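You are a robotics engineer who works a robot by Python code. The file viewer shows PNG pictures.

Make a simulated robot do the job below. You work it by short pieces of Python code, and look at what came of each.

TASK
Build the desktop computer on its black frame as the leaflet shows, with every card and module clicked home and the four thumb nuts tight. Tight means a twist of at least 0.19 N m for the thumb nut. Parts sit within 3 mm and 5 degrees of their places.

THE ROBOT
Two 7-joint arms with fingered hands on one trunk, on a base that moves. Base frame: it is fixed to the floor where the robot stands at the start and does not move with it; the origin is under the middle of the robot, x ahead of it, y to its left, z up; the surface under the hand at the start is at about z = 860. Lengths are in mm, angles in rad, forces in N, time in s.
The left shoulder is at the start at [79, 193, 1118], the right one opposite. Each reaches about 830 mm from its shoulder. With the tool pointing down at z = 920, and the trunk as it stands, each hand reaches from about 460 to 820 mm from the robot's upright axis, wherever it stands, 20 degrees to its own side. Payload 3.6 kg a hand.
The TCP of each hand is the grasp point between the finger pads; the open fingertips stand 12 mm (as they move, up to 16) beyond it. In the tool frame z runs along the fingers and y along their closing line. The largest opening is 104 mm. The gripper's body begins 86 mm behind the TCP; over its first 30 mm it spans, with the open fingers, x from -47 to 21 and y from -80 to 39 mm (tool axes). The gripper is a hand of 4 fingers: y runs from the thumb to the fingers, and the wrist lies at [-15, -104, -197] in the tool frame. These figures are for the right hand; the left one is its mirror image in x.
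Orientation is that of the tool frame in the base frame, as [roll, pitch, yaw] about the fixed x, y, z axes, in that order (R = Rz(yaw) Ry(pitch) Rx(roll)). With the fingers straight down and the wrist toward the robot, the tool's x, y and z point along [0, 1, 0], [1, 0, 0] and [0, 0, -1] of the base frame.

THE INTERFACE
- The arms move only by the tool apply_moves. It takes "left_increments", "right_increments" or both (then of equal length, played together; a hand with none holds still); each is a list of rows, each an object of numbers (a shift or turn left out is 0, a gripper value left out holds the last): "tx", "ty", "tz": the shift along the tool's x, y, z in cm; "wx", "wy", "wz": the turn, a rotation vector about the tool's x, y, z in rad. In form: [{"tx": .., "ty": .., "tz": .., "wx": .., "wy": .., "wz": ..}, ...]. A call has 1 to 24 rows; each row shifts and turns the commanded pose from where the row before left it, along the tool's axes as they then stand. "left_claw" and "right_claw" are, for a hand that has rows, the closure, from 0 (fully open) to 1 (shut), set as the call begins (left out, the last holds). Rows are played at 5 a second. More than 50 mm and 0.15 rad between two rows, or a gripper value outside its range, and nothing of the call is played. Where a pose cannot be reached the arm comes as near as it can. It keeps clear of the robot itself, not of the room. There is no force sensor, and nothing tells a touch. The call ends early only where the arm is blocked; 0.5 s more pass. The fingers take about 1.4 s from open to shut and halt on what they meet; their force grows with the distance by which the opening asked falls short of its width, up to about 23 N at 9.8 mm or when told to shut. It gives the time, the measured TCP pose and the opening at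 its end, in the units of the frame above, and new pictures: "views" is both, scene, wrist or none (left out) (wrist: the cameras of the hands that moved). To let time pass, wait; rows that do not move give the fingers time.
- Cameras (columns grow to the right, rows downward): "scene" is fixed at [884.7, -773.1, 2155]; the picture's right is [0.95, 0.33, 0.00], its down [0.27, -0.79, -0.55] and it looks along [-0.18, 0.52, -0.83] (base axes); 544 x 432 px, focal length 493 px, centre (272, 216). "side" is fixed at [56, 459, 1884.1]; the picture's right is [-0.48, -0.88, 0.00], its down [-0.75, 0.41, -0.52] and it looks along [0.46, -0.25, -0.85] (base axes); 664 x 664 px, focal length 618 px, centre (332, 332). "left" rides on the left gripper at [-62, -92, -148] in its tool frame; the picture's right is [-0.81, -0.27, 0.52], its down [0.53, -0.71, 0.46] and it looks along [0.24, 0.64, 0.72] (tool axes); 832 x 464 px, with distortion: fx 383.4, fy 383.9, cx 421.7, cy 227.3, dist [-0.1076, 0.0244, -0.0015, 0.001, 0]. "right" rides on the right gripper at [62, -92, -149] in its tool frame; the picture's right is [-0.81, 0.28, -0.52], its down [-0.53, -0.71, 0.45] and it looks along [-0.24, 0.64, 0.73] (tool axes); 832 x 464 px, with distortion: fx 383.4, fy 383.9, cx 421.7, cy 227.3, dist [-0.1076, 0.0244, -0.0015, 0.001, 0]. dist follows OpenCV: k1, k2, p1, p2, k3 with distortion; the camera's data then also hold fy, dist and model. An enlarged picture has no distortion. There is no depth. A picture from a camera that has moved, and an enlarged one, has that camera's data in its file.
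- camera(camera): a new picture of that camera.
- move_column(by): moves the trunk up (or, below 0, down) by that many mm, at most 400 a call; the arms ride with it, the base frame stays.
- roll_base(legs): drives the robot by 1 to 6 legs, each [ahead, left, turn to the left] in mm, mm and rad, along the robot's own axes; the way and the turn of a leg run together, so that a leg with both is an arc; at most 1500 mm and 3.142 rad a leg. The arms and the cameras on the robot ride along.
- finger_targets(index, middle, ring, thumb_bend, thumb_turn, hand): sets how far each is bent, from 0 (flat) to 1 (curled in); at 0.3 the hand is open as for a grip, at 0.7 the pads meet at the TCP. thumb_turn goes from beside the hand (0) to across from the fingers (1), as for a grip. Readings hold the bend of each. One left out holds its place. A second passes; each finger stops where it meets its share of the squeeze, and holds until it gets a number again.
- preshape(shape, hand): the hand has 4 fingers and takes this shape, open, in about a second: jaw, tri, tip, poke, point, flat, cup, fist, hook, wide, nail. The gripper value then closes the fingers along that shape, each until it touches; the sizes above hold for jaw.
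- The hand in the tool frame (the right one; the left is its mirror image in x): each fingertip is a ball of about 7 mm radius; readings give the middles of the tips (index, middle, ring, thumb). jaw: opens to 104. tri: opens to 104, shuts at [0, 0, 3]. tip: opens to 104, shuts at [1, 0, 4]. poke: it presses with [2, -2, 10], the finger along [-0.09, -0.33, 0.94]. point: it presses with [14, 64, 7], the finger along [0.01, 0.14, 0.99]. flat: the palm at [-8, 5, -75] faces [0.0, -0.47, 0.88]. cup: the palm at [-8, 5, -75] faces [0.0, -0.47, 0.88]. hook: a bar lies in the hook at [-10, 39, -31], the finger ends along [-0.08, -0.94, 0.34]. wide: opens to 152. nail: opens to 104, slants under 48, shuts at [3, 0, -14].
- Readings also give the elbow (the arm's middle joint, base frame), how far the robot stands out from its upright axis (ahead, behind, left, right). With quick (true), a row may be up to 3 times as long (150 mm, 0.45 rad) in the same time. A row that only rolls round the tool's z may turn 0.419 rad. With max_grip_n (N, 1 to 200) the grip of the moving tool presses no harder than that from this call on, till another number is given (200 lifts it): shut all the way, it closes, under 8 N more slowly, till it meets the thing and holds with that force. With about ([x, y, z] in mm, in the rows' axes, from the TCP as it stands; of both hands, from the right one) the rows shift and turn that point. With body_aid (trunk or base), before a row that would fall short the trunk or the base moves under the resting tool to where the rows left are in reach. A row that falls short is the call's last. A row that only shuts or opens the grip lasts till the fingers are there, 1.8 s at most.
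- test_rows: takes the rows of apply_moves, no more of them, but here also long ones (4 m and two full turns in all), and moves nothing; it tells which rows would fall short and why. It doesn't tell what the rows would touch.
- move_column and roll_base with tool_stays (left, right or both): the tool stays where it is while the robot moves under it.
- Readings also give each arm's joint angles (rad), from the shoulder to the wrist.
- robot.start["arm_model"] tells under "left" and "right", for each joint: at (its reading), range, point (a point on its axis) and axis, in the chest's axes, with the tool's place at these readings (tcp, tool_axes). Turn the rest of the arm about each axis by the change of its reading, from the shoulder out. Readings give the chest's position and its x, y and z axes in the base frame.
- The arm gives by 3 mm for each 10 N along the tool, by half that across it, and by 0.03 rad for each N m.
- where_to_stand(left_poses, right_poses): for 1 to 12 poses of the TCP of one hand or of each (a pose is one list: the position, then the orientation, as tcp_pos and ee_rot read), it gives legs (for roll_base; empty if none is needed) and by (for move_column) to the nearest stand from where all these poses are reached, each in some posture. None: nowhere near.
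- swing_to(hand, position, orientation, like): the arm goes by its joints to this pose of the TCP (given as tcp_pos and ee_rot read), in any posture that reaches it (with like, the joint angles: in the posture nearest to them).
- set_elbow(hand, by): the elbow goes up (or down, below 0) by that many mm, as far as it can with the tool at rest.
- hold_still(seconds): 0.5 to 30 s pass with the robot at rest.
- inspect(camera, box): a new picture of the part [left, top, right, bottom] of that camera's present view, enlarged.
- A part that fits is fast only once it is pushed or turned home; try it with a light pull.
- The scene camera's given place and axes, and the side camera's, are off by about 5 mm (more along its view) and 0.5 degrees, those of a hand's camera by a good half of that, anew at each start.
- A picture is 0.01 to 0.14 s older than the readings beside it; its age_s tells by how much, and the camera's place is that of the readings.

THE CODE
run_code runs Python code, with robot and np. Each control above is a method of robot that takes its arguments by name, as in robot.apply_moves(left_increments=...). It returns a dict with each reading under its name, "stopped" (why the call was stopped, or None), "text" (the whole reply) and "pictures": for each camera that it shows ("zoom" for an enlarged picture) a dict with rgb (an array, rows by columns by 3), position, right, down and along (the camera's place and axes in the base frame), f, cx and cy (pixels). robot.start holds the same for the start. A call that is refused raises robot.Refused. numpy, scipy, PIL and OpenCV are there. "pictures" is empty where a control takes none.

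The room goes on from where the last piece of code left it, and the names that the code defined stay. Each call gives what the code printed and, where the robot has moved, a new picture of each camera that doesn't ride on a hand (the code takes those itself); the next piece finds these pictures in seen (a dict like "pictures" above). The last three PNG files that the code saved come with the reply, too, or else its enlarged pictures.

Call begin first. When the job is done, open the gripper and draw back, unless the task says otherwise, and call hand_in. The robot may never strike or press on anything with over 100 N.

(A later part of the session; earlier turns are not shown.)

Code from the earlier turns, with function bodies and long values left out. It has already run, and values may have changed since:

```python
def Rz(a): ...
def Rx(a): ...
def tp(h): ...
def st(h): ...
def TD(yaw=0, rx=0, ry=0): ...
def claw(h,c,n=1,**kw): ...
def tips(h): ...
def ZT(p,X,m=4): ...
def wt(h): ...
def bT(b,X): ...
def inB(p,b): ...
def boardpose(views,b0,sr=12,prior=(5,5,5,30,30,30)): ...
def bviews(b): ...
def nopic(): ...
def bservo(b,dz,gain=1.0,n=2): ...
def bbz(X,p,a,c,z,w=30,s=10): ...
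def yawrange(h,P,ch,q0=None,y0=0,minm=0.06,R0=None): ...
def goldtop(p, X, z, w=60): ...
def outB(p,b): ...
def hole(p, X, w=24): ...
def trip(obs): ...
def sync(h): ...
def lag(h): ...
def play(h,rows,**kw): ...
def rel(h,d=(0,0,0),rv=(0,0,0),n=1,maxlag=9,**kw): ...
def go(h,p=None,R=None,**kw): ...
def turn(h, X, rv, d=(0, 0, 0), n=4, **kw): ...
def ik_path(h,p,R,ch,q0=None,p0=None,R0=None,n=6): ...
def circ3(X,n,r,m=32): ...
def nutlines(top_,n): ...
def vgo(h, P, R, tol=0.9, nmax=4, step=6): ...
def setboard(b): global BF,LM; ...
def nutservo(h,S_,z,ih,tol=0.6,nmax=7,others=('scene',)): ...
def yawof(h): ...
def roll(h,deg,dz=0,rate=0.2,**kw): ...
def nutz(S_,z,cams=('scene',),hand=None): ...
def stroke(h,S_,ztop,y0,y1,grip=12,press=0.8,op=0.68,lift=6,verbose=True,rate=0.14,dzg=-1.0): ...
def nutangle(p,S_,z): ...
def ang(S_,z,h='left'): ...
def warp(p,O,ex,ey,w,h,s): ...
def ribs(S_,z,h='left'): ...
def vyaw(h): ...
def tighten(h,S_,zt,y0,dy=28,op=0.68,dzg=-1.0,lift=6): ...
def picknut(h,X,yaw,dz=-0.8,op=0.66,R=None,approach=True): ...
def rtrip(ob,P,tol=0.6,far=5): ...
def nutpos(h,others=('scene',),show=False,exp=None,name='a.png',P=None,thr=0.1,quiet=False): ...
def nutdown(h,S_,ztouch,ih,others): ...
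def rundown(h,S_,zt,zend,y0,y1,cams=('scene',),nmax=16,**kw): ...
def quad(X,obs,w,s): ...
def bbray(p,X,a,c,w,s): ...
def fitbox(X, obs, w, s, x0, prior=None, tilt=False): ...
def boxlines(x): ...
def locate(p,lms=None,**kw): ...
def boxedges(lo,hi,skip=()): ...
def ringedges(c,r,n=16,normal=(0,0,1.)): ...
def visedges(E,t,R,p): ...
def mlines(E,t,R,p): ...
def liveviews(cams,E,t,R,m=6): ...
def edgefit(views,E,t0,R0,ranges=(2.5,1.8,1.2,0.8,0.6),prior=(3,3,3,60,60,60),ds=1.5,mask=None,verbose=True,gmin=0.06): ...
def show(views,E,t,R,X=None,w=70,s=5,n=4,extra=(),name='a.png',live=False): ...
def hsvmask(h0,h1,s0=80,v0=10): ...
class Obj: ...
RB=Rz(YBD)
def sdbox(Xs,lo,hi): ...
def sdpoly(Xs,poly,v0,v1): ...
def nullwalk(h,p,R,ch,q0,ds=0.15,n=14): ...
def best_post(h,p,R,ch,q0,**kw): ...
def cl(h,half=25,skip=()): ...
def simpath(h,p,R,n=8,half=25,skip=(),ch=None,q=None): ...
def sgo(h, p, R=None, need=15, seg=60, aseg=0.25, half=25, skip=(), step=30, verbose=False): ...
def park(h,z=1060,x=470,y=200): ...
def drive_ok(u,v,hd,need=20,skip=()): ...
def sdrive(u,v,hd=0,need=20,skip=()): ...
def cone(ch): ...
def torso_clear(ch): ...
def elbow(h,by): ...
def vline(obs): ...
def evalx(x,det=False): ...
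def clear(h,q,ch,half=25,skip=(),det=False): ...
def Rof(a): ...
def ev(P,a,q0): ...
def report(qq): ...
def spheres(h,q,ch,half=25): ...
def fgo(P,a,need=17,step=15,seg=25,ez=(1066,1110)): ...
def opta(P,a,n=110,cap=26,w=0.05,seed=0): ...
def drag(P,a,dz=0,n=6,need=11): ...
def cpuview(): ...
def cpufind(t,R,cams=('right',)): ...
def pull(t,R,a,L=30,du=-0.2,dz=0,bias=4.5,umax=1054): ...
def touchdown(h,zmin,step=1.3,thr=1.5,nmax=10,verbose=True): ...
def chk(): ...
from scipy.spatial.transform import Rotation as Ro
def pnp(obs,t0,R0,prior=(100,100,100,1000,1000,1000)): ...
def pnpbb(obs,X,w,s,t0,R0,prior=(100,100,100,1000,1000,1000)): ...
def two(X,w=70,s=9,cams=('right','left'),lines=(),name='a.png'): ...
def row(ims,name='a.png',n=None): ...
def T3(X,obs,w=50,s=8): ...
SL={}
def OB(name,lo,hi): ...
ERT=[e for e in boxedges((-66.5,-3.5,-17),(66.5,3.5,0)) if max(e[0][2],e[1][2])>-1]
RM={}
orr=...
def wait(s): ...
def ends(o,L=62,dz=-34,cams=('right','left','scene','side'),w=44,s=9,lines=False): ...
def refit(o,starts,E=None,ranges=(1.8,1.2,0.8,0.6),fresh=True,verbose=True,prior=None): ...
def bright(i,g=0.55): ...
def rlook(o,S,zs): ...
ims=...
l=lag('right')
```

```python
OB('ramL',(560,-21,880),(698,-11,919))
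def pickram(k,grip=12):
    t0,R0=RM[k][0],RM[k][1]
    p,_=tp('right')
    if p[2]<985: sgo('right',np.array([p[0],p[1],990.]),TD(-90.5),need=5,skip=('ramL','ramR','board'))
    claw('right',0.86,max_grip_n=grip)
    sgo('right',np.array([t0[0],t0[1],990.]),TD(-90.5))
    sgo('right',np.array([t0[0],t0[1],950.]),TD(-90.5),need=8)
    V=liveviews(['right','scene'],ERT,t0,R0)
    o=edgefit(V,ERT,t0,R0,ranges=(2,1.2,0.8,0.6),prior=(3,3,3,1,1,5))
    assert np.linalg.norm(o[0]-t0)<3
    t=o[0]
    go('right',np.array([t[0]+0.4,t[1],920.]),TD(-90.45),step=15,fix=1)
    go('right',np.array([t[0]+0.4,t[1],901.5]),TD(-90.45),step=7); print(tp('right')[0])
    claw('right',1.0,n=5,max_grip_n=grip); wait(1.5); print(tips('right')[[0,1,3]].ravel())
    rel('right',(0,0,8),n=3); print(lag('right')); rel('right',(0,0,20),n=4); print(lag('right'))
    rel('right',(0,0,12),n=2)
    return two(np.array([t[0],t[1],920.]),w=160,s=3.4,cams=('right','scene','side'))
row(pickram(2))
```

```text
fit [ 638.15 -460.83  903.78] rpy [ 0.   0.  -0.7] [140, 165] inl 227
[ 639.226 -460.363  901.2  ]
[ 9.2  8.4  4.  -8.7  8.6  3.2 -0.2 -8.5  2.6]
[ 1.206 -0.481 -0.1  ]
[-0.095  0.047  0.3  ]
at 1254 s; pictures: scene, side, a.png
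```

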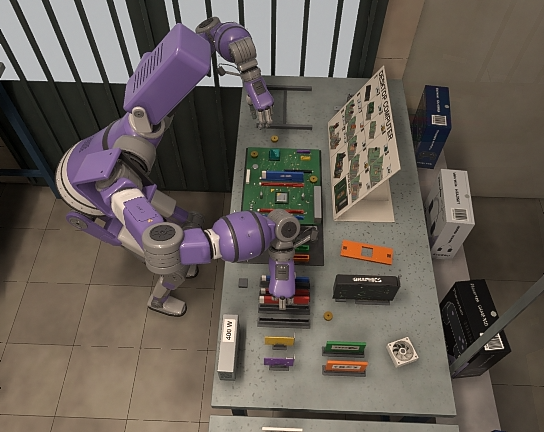

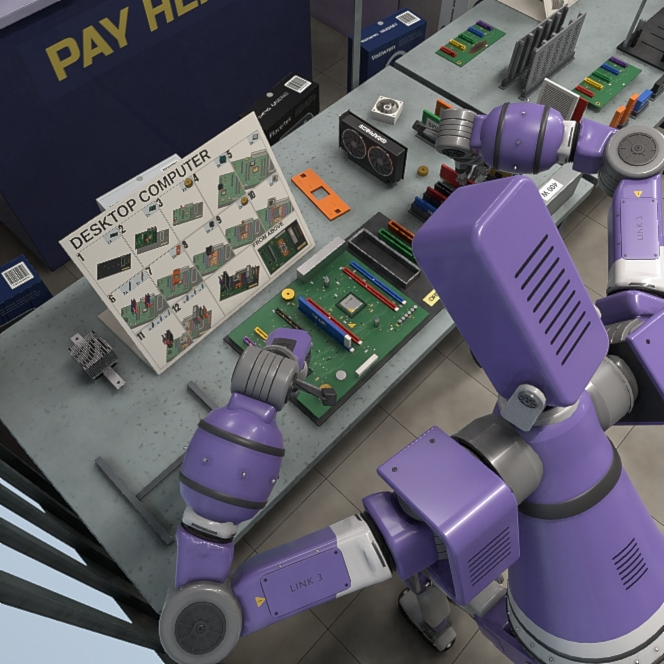

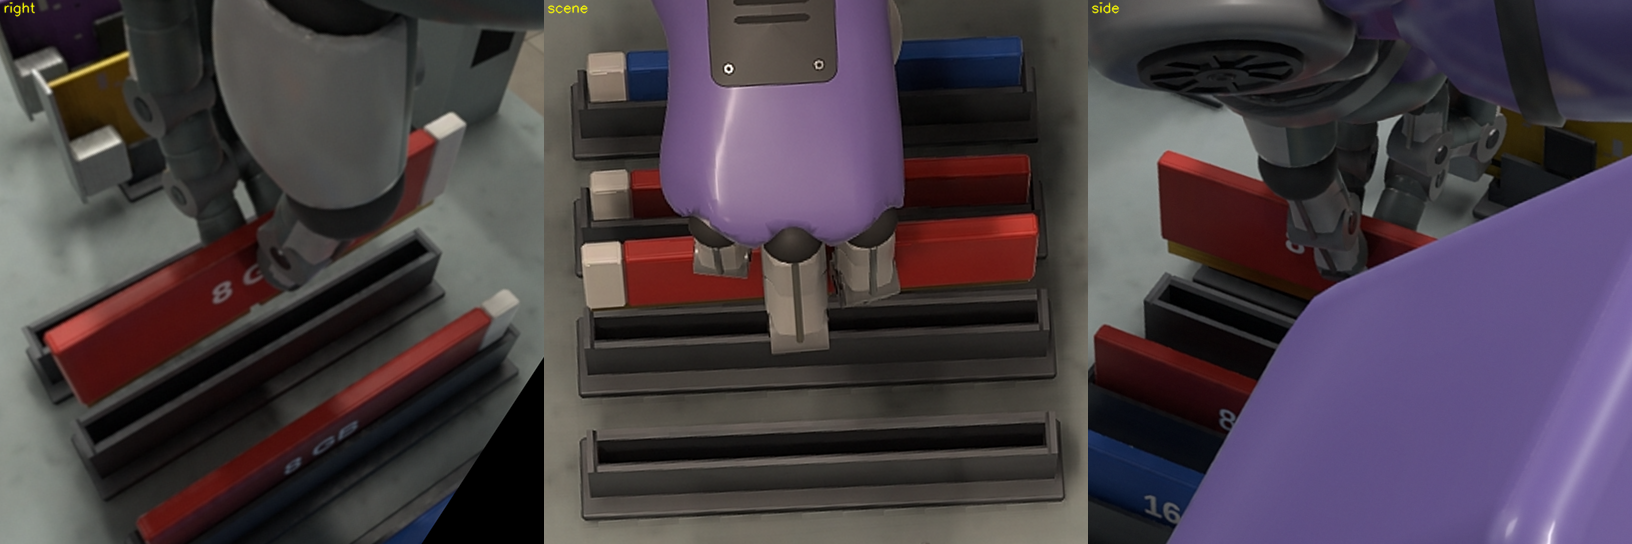

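```python
def carryram(S,z=952):
    rel('right',(0,0,45),n=3)
    sgo('right',np.array([S[0],-270,990.]),TD(-90.95))
    sgo('right',np.array([S[0],S[1],985.]),TD(-90.95))
    sgo('right',np.array([S[0],S[1],z]),TD(-90.95),need=5)
    wait(3)
    p,_=tp('right')
    refit(orr,[(p+np.array([0,0,2]),Rz(np.radians(y))@Rx(np.radians(r))) for y in (-4,-1,2) for r in (-4,0,4)],ranges=(3,2,1.2,0.8,0.6))
    for i in range(6):
        t,R=orr.t.copy(),orr.R.copy(); wait(1.5); orr.look()
        if np.degrees(Ro.from_matrix(orr.R@R.T).magnitude())<0.25: break
carryram(SL['rL'])
orr.show(dz=-15,w=160,sc=5,n=2)
```

```text
refit [626.42 -38.38 953.57] [1.43 0.02 1.83] 587 lag [ 0.1 -0.3  0.1]
obj [626.5  -37.93 953.09] rpy [3.43 0.98 1.99] inl 687 slip [ 0.1  0.5 -0.5] lag [ 0.1 -0.3  0.1]
obj [626.49 -37.87 953.3 ] rpy [3.71 0.99 1.99] inl 669 slip [-0.   0.   0.2] lag [ 0.1 -0.3  0.1]
obj [626.38 -37.65 953.35] rpy [3.38 0.78 2.33] inl 692 slip [-0.1  0.2  0. ] lag [ 0.1 -0.3  0.1]
obj [626.4  -37.65 953.45] rpy [3.52 0.84 2.29] inl 681 slip [ 0.  -0.   0.1] lag [ 0.1 -0.3  0.1]
at 1272 s; pictures: scene, side, a.png
```

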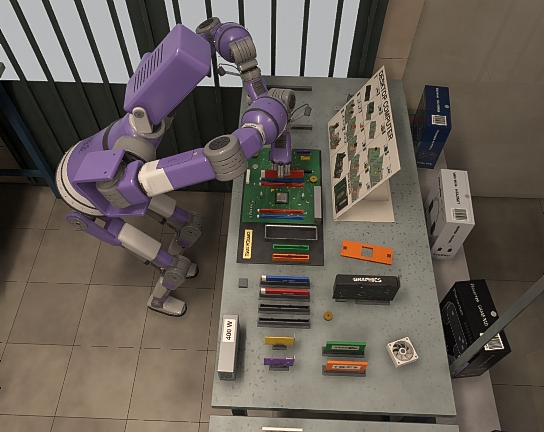

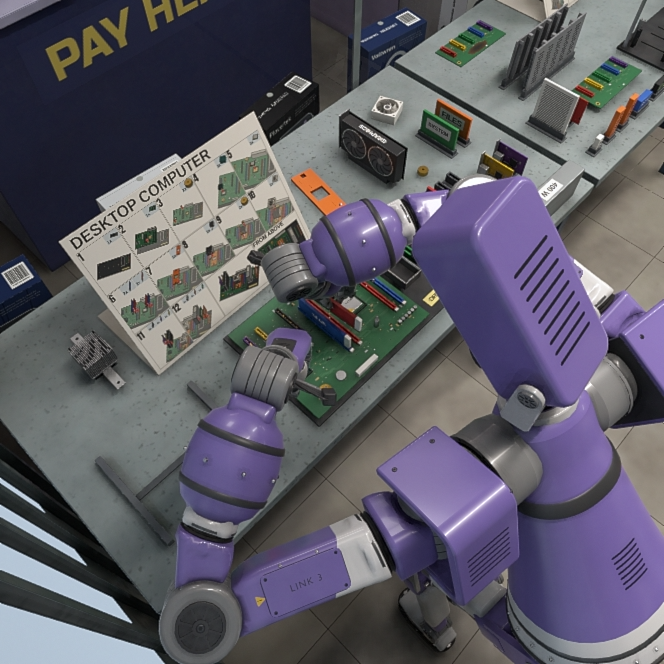

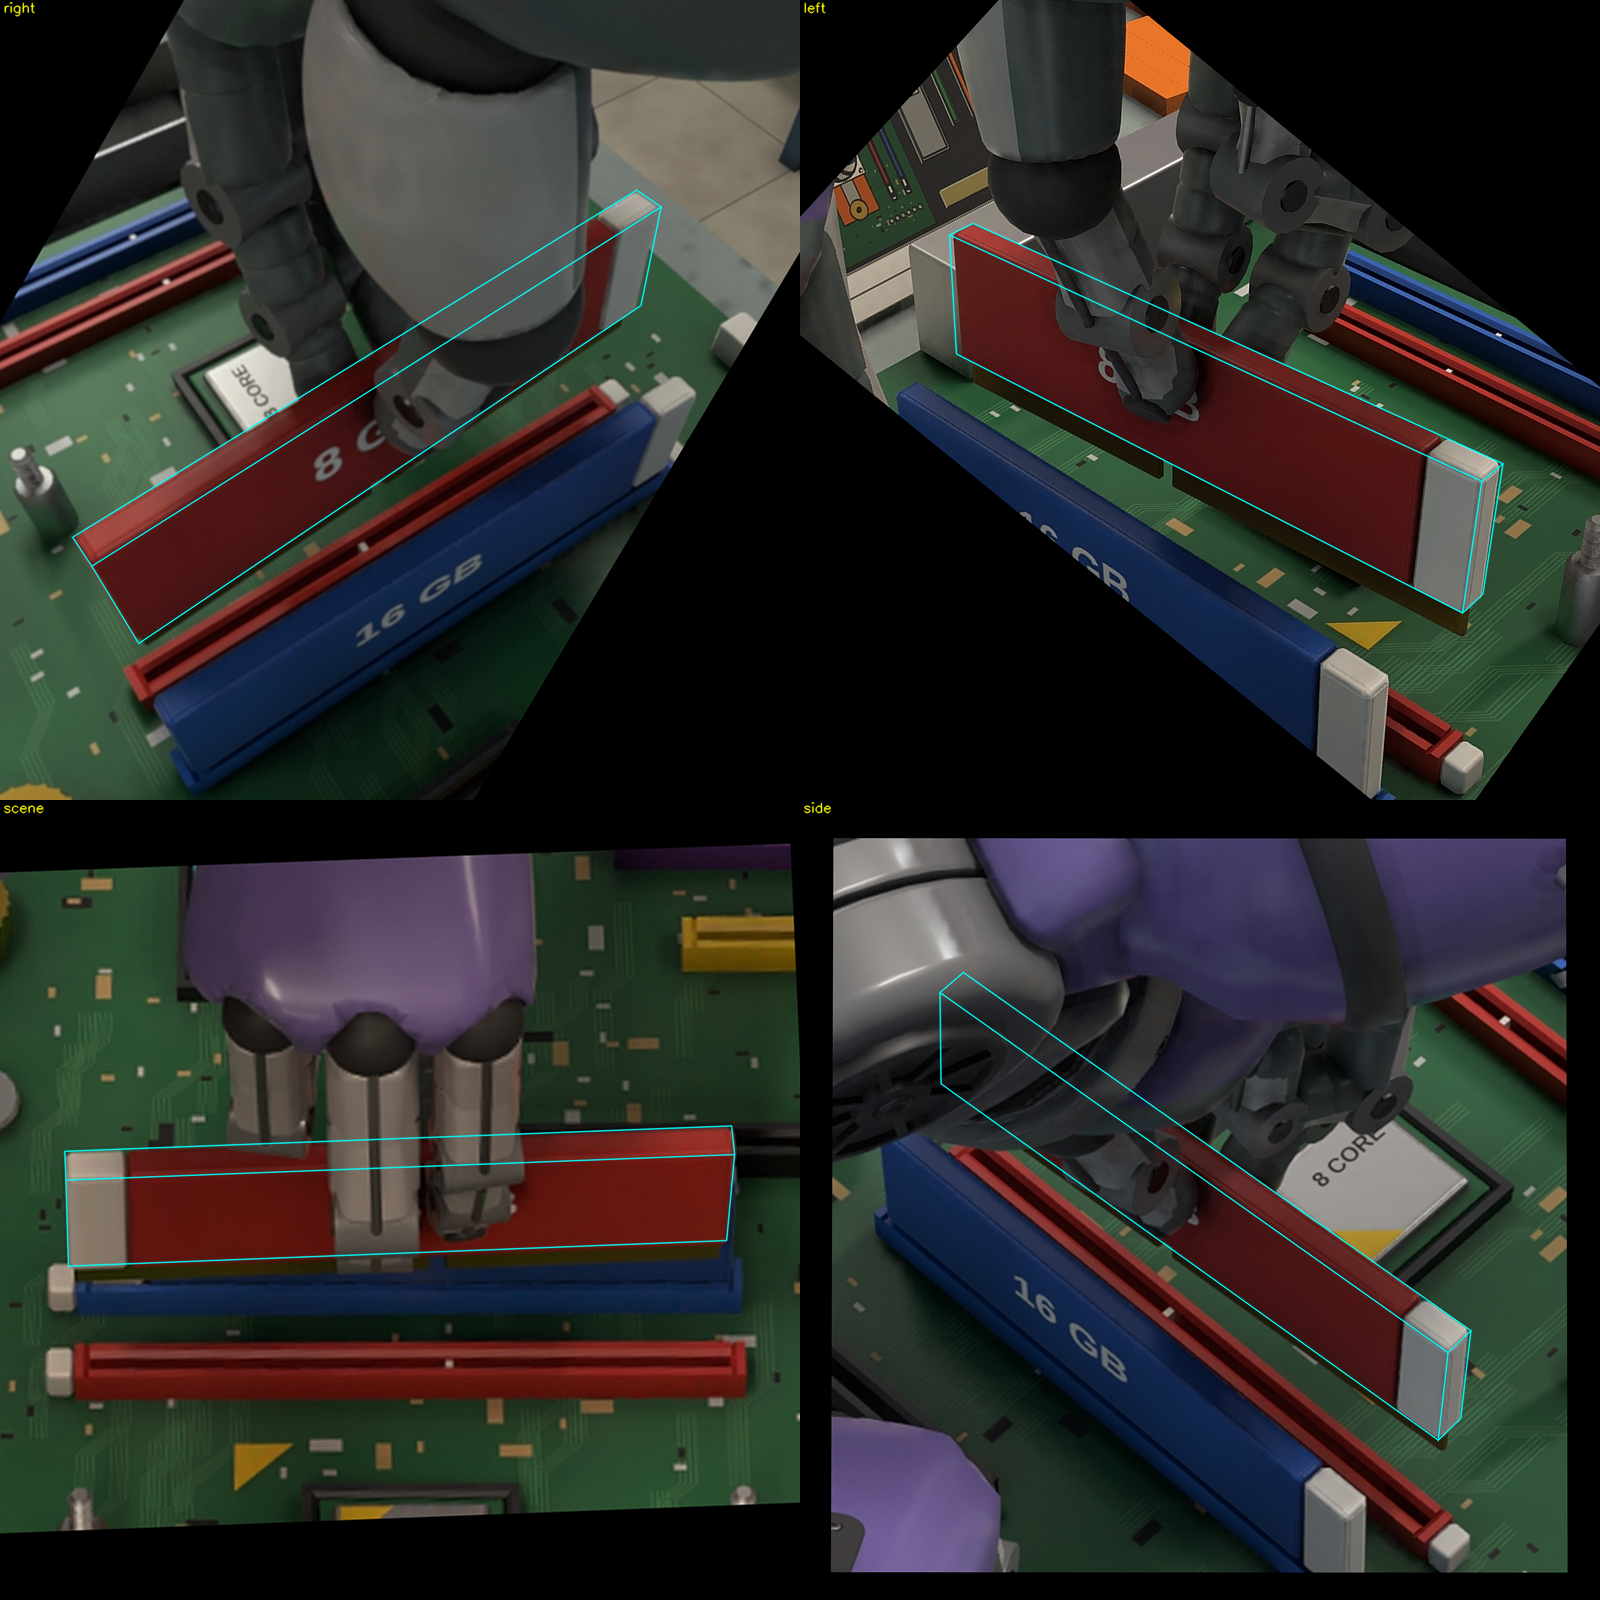

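```python
BIAS=np.array([-0.5,0.55,0])
def aimram(S):
    t=S+BIAS; t[2]=940.
    orr.servo(t,RB,tol=1.0,atol=0.8,nmax=3)
    t[2]=927.5
    orr.servo(t,RB,tol=0.4,atol=0.3,ztol=0.9,nmax=7)
aimram(SL['rL'])
ends(orr)
```

```text
obj [629.93 -37.4  940.71] rpy [-1.14 -0.49 -0.89] inl 686 slip [-0.2  0.  -0.2] lag [ 2.  -0.3  0.9]
obj [628.62 -38.46 940.58] rpy [-0.11  0.08 -1.02] inl 692 slip [0.5 0.  0. ] lag [ 1.9 -1.9  2. ]
obj [628.46 -36.72 927.18] rpy [ 3.68  0.1  -0.56] inl 559 slip [-0.2 -0.2 -0.1] lag [-0.1  1.4 -2.4]
obj [628.54 -37.95 927.84] rpy [-2.97 -0.07 -1.18] inl 676 slip [-0.   0.   0.1] lag [-0.5  1.5 -1.1]
obj [628.17 -36.97 926.64] rpy [-1.9  -0.28 -1.51] inl 648 slip [ 0.1  0.4 -0.2] lag [ 0.6  1.8 -1. ]
obj [628.11 -37.34 926.28] rpy [-1.37 -0.65 -0.71] inl 632 slip [-0.3 -0.1 -0.4] lag [ 0.6  2.4 -1.9]
obj [629.27 -38.04 927.63] rpy [ 0.38  0.4  -0.01] inl 652 slip [-0.1  0.2  0.4] lag [ 0.8  2.4 -1.5]
obj [628.72 -38.35 927.42] rpy [-0.11 -0.27 -0.4 ] inl 623 slip [ 0.2 -0.2 -0.3] lag [ 1.   3.8 -2.4]
obj [628.56 -38.42 927.75] rpy [-0.25 -0.29 -0.64] inl 677 slip [-0.2  0.   0.2] lag [ 1.1  3.3 -2.4]
at 1278 s; pictures: scene, side, a.png
```

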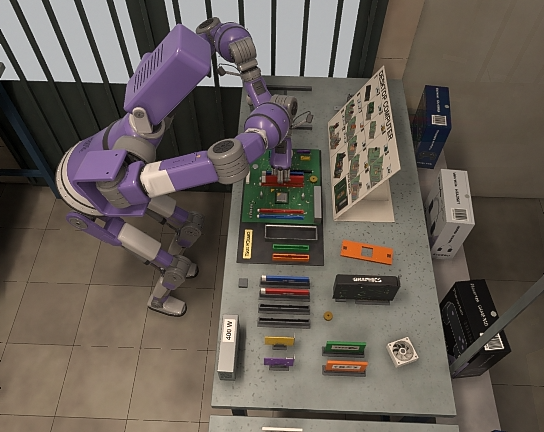

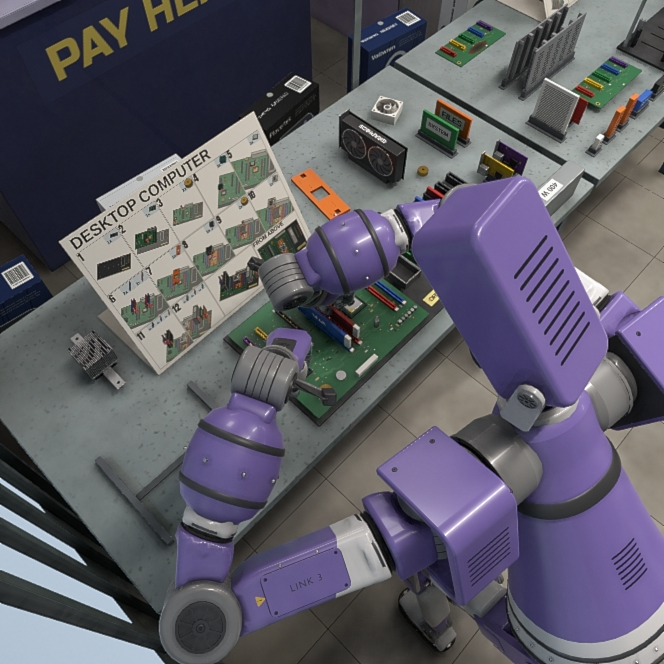

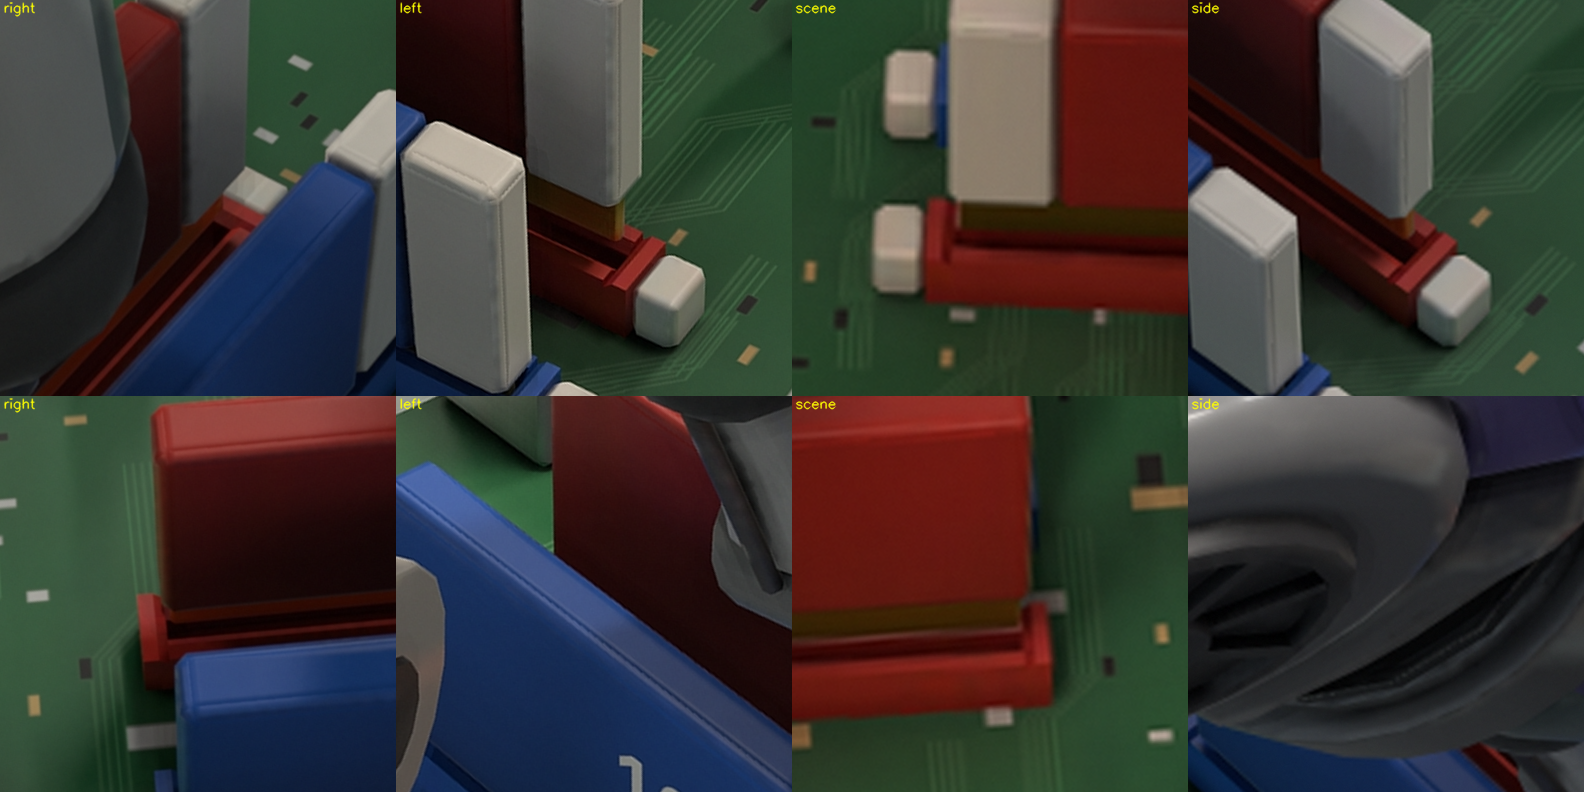

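```python
def bottom(o,h=38.3): return o.t+o.R@np.array([0,0,-h])
def rpyo(o): return Ro.from_matrix(o.R).as_euler('xyz',degrees=True)
def rlook2(o,S,dz=(0,-1.5,-3)):
    z=o.t[2]; p=o.hand()[0] if False else None
    st_=[(np.array([S[0],S[1],z+d]),RB) for d in dz]+[(o.t+np.array([0,0,dz[1]]),o.R)]
    return refit(o,st_)
def enter(o,S,zin,h=38.3,nmax=6,step=1.5,yaw=-0.93):
    sync(o.h)
    for i in range(nmax):
        e=S[:2]-bottom(o,h)[:2]; a=rpyo(o); ye=yaw-a[2]
        print('   e',np.round(e,2),'yaw err',round(ye,2),'ends',np.round([o.t[2]+np.radians(a[1])*66,o.t[2]-np.radians(a[1])*66],1))
        if o.t[2]<zin or lag(o.h)[2]>3.2: break
        rel(o.h,(0.6*e[0],0.6*e[1],-step),rv=np.radians([0,-0.5*a[1],0.6*ye]),n=2); rlook2(o,S)
SR=SL['rL']+BIAS
enter(orr,SR,923.3)
def endz(S,cams1=('right','scene'),cams2=('left','scene'),L=64):
    ims=[]
    for dx,cams in ((L,cams1),(-L,cams2)):
        ims+=[bright(i) for i in two(S+RB@np.array([dx,0,1]),w=22,s=20,cams=cams)]
    row(ims,n=4)
endz(SL['rL'])
```

```text
e [-0.22  0.73] yaw err -0.29 ends [927.4 928.1]
refit [628.75 -37.24 926.12] [-1.57  0.38 -0.91] 593 lag [ 1.  -0.7  0.4]
   e [0.05 0.43] yaw err -0.02 ends [926.6 925.7]
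refit [628.79 -37.65 925.83] [-0.91  0.87 -0.6 ] 579 lag [ 0.3 -2.7  0.8]
   e [0.33 0.39] yaw err -0.33 ends [926.8 924.8]
refit [628.93 -38.39 924.77] [ 0.84  0.64 -0.78] 645 lag [-0.2 -3.4  1.8]
   e [ 0.02 -0.04] yaw err -0.15 ends [925.5 924. ]
refit [629.15 -37.77 924.21] [-0.29  0.99 -0.83] 690 lag [-0.4 -2.   2.7]
   e [0.04 0.09] yaw err -0.1 ends [925.4 923.1]
refit [629.1  -38.37 923.92] [ 0.79  0.81 -0.75] 647 lag [-0.5 -3.1  4.6]
   e [-0.04 -0.02] yaw err -0.18 ends [924.9 923. ]
at 1281 s; pictures: scene, side, a.png
```

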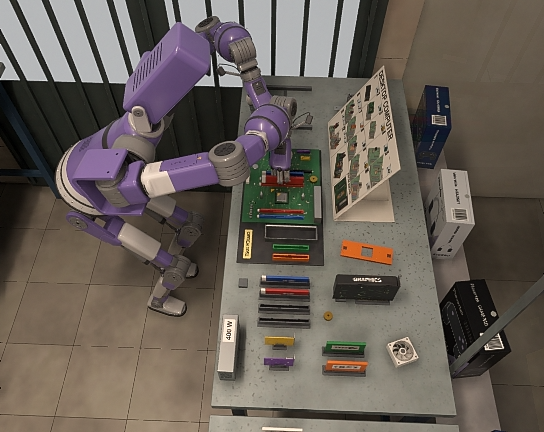

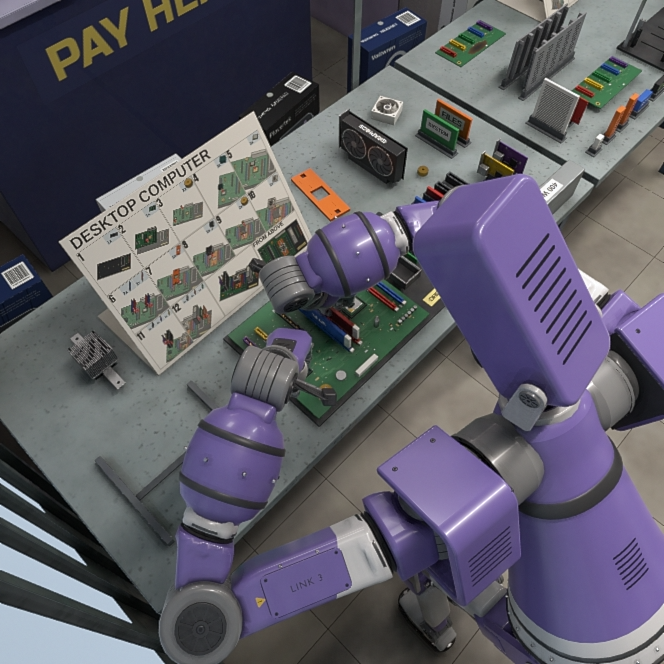

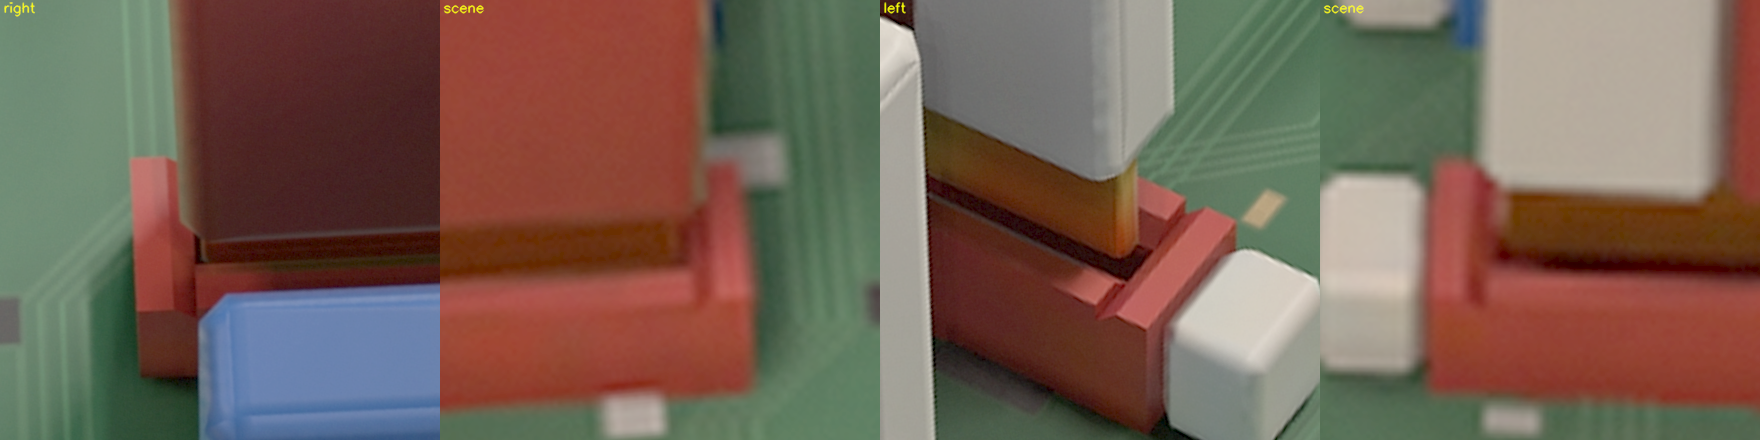

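```python
def pushhome(o,S,zhome,grip=16,step=1.8,nmax=7,maxl=8.0,c=1.0):
    if grip: claw(o.h,c,n=2,max_grip_n=grip)
    for i in range(nmax):
        a=rpyo(o); e=S[:2]-o.t[:2]
        rel(o.h,(0.3*e[0],0.5*e[1],-step),rv=np.radians([0,-0.5*a[1],0]),n=2,maxlag=12); rlook2(o,S)
        print('    tcp-top',round(tp(o.h)[0][2]-o.t[2],1))
        if o.t[2]<zhome+0.5 or lag(o.h)[2]>maxl: break
pushhome(orr,SR,918.7,nmax=3)
endz(SL['rL'])
```

```text
refit [629.05 -39.26 923.88] [ 1.96  0.81 -0.82] 642 lag [-1.1 -3.5  3.7]
    tcp-top -2.9
refit [629.15 -38.   922.83] [-0.43  1.03 -1.01] 741 lag [-0.2 -3.1  4.4]
    tcp-top -2.9
refit [629.32 -38.03 922.38] [-0.69  1.25 -1.11] 705 lag [ 0.1 -3.2  6.2]
    tcp-top -2.5
at 1284 s; pictures: scene, side, a.png
```

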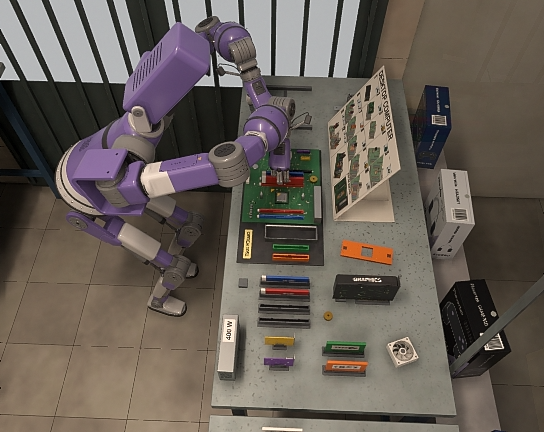

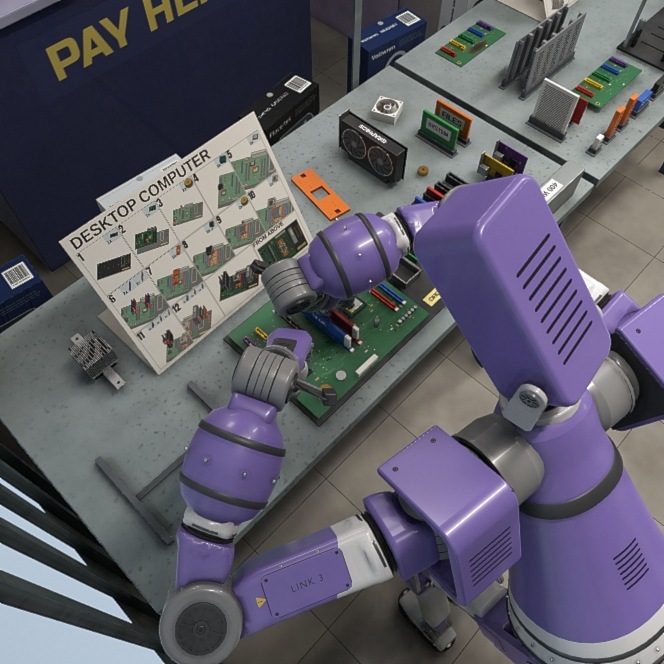

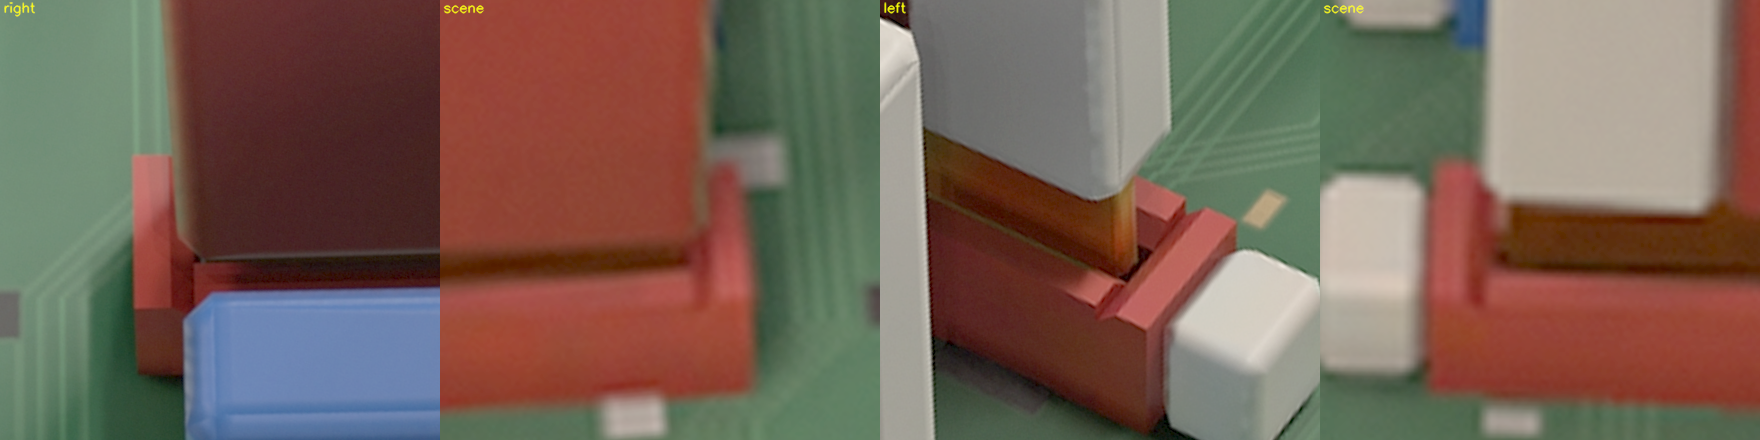

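```python
st('right'); print(wt('right'))
row([bright(i,0.7) for i in two(np.array([630,-26,920.]),w=60,s=9,cams=('right','left','side'))])
```

```text
right uvz [631.8 -39.4 919.9] rpy [  2.6  -0.6 -95.4] w 4.1 q [ 2.41 -0.15 -1.81  1.26  1.66 -2.    2.83] elb [ 486. -187. 1158.]
[[638.8 -47.3 916.1]
 [622.3 -46.5 916.1]
 [604.1 -31.6 983.4]
 [632.  -30.7 917.7]]
at 1284 s; pictures: a.png
```

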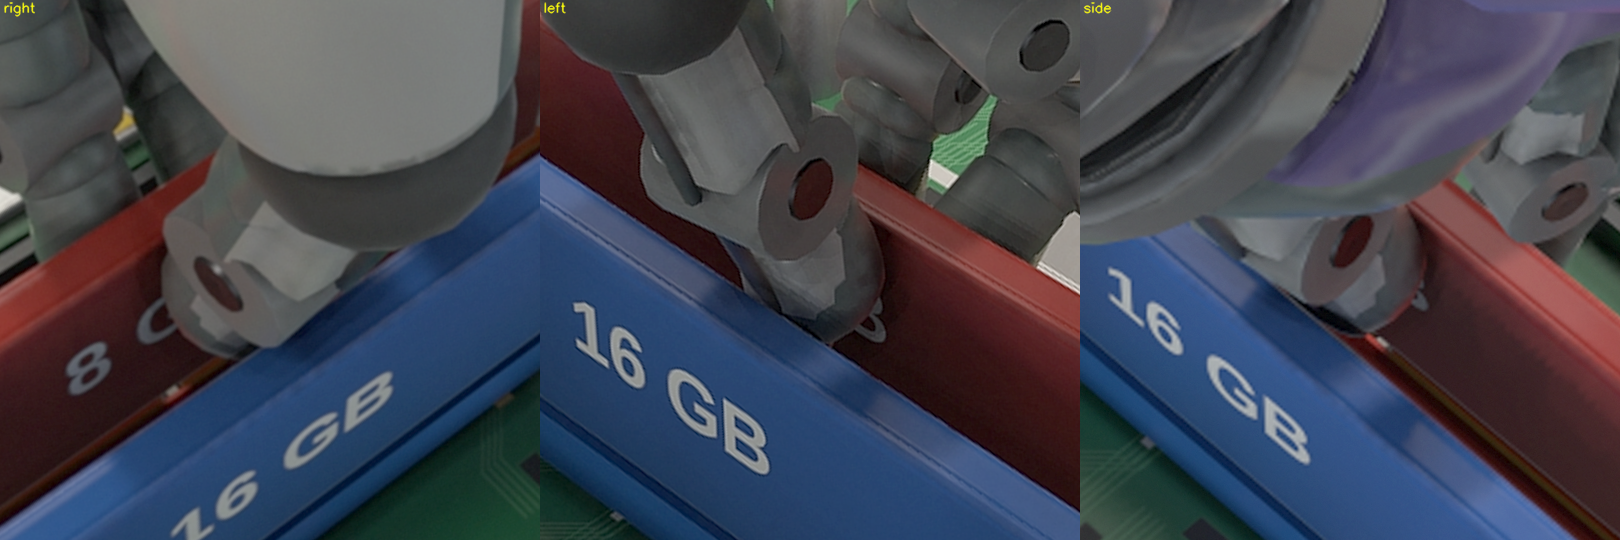

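```python
pushhome(orr,SR,918.7,grip=None,nmax=3,maxl=9.5,step=1.5)
endz(SL['rL'])
```

```text
refit [628.6  -38.43 918.87] [ 1.06 -0.01 -1.17] 649 lag [-0.5 -1.8  4.2]
    tcp-top -2.5
at 1285 s; pictures: scene, side, a.png
```

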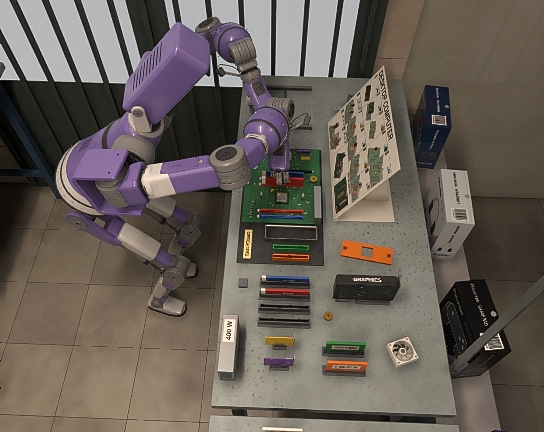

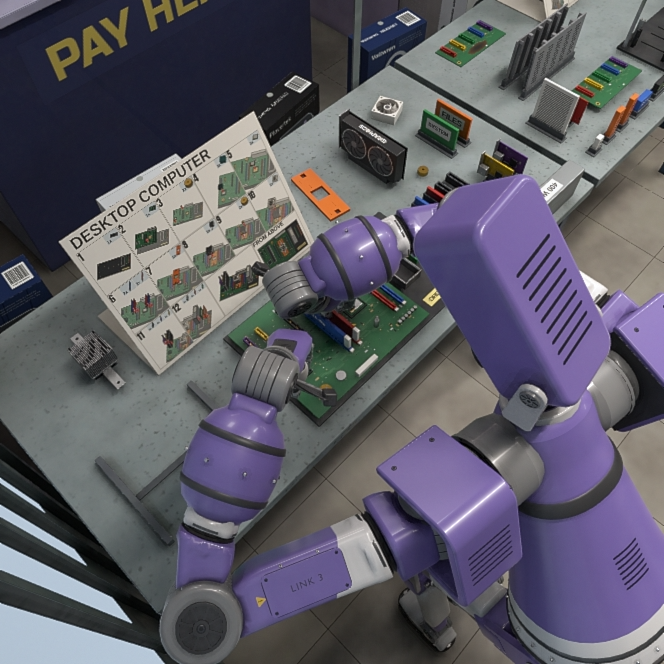

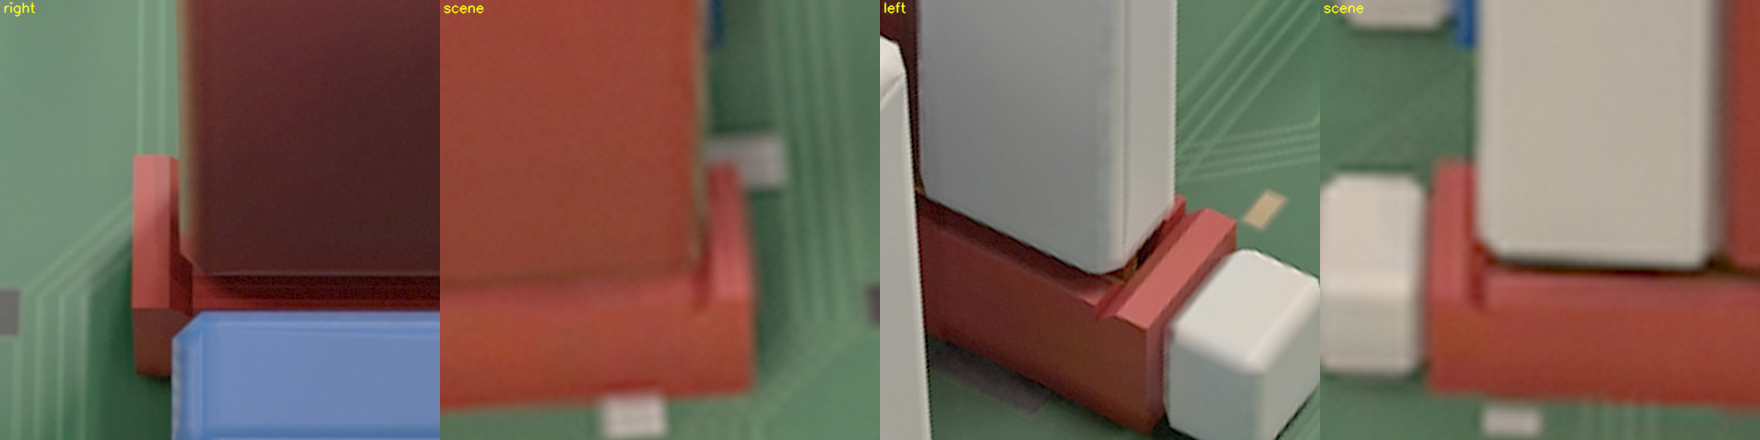

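```python
def letgo(o,S,c=0.9,dv=-1.0,up=3.0,zs=(918.7,)):
    rel(o.h,(0,0,up),n=2,maxlag=12)
    claw(o.h,c,n=2); rel(o.h,(0,dv,0),n=2); print(tips(o.h)[[0,1,3]].ravel())
    rel(o.h,(0,0,12),n=3); rel(o.h,(0,0,15),n=2)
    rlook(o,S,zs)
letgo(orr,SR)
OB('ramL',(560,-43,880),(698,-11,919))
row(pickram(1))
```

```text
[  8.2  10.5   5.5  -9.1  11.7   3.5  -0.4 -12.8   1.7]
refit [628.44 -37.82 918.7 ] [-0.   -0.13 -1.05] 710 lag [-0.4 -2.6  0.7]
fit [ 638.74 -420.93  903.76] rpy [-0.    0.   -0.77] [148, 159] inl 225
[ 636.85 -422.37  900.3 ]
[ 8.5  9.2  4.1 -8.4  8.3  3.5  0.4 -9.   2.7]
[ 2.021  2.387 -0.2  ]
[ 1.121  3.298 -0.9  ]
at 1306 s; pictures: scene, side, a.png
```

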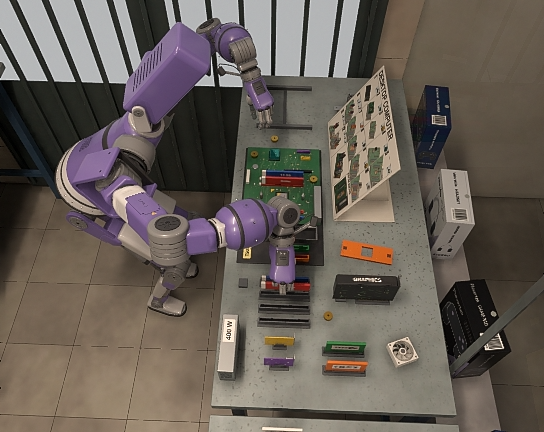

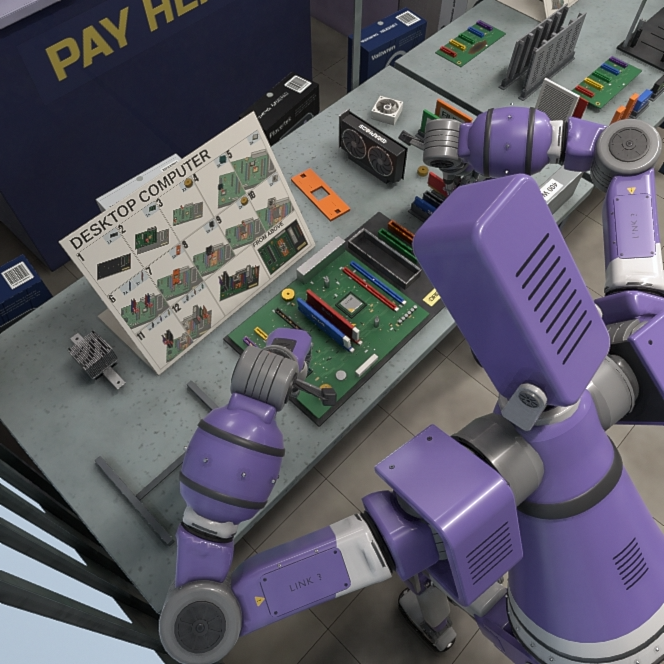

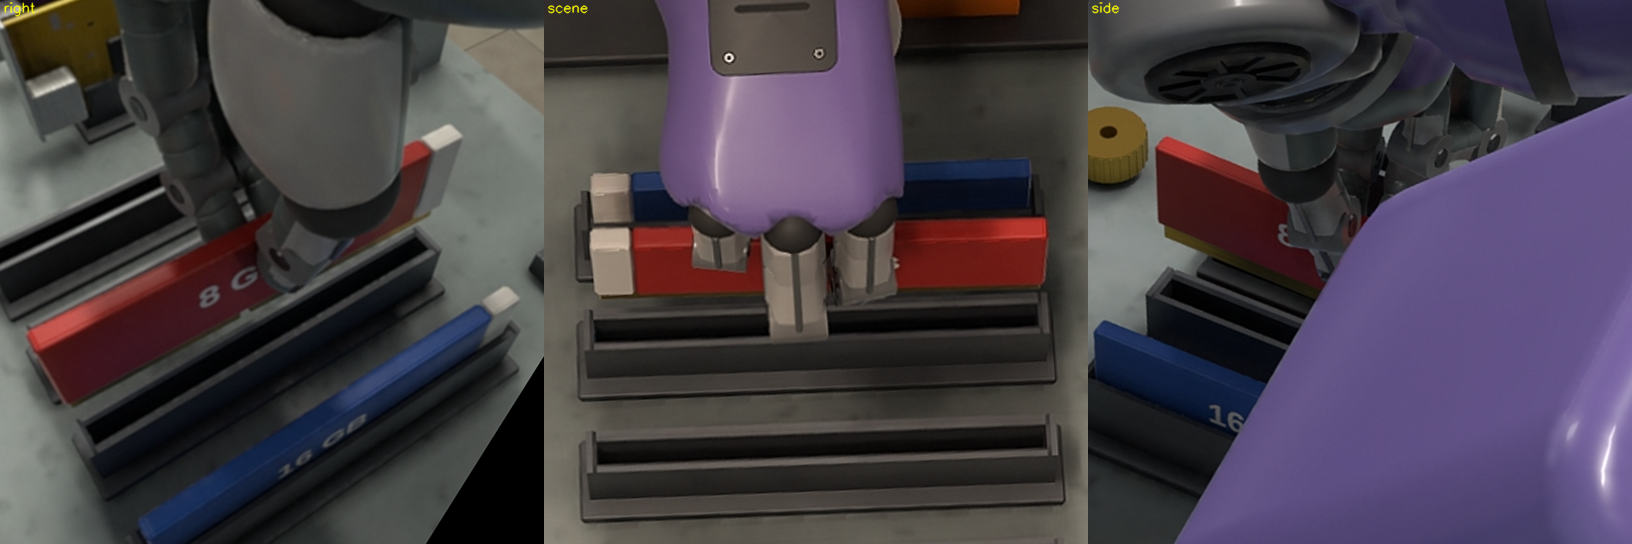

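```python
sgo('left',np.array([545,30,1000.]),TD(-55))
carryram(SL['rR'])
aimram(SL['rR'])
ends(orr)
```

```text
refit [ 629.3  -141.9   954.53] [-0.51  0.25 -0.97] 512 lag [ 0.2 -0.1  0.4]
obj [ 629.17 -142.02  954.55] rpy [ 1.21 -1.85 -2.28] inl 735 slip [-0.1 -0.1  0. ] lag [ 0.2 -0.2  0.4]
obj [ 629.4  -142.7   954.77] rpy [ 5.64 -1.05 -5.21] inl 737 slip [ 0.2 -0.7  0.2] lag [ 0.2 -0.2  0.4]
obj [ 628.98 -142.66  954.71] rpy [ 5.45 -1.41 -4.19] inl 731 slip [-0.4  0.  -0.1] lag [ 0.2 -0.1  0.4]
obj [ 628.98 -142.64  954.76] rpy [ 5.48 -1.36 -4.23] inl 715 slip [-0.  0.  0.] lag [ 0.2 -0.2  0.4]
obj [ 627.38 -140.08  939.4 ] rpy [-1.1   0.34 -1.22] inl 651 slip [-0.1  0.4 -0. ] lag [ 1.1  0.8 -1. ]
obj [ 627.59 -141.49  939.29] rpy [-0.53 -0.04 -0.83] inl 634 slip [-0.  0. -0.] lag [ 1.1  1.  -0.6]
obj [ 627.78 -141.43  927.27] rpy [ 0.74 -0.27 -0.96] inl 647 slip [-0.1 -0.3 -0.1] lag [1.  1.2 0.7]
obj [ 626.26 -141.57  927.95] rpy [ 0.56  0.34 -1.23] inl 649 slip [0.1 0.2 0.2] lag [-0.1  0.5  1.1]
obj [ 626.68 -142.66  926.57] rpy [2.42 2.15 0.58] inl 425 slip [ 0.4 -0.9 -1.1] lag [-0.5  0.5  1.2]
obj [ 627.73 -142.61  926.74] rpy [0.35 1.03 0.93] inl 520 slip [-0.5 -0.5 -1.2] lag [2.9 0.7 2. ]
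obj [ 626.15 -142.77  925.81] rpy [ 3.94  0.41 -0.73] inl 557 slip [ 0.7 -0.8 -1. ] lag [-0.3  0.5  0.4]
obj [ 626.14 -142.38  927.17] rpy [ 0.57  0.05 -0.8 ] inl 555 slip [-0.   0.2  0.3] lag [-0.6 -0.8  0.8]
obj [ 626.16 -142.3   927.42] rpy [ 0.37 -0.09 -0.69] inl 572 slip [-0.1  0.2  0.2] lag [-1.1 -1.2  0.6]
at 1330 s; pictures: scene, side, a.png
```

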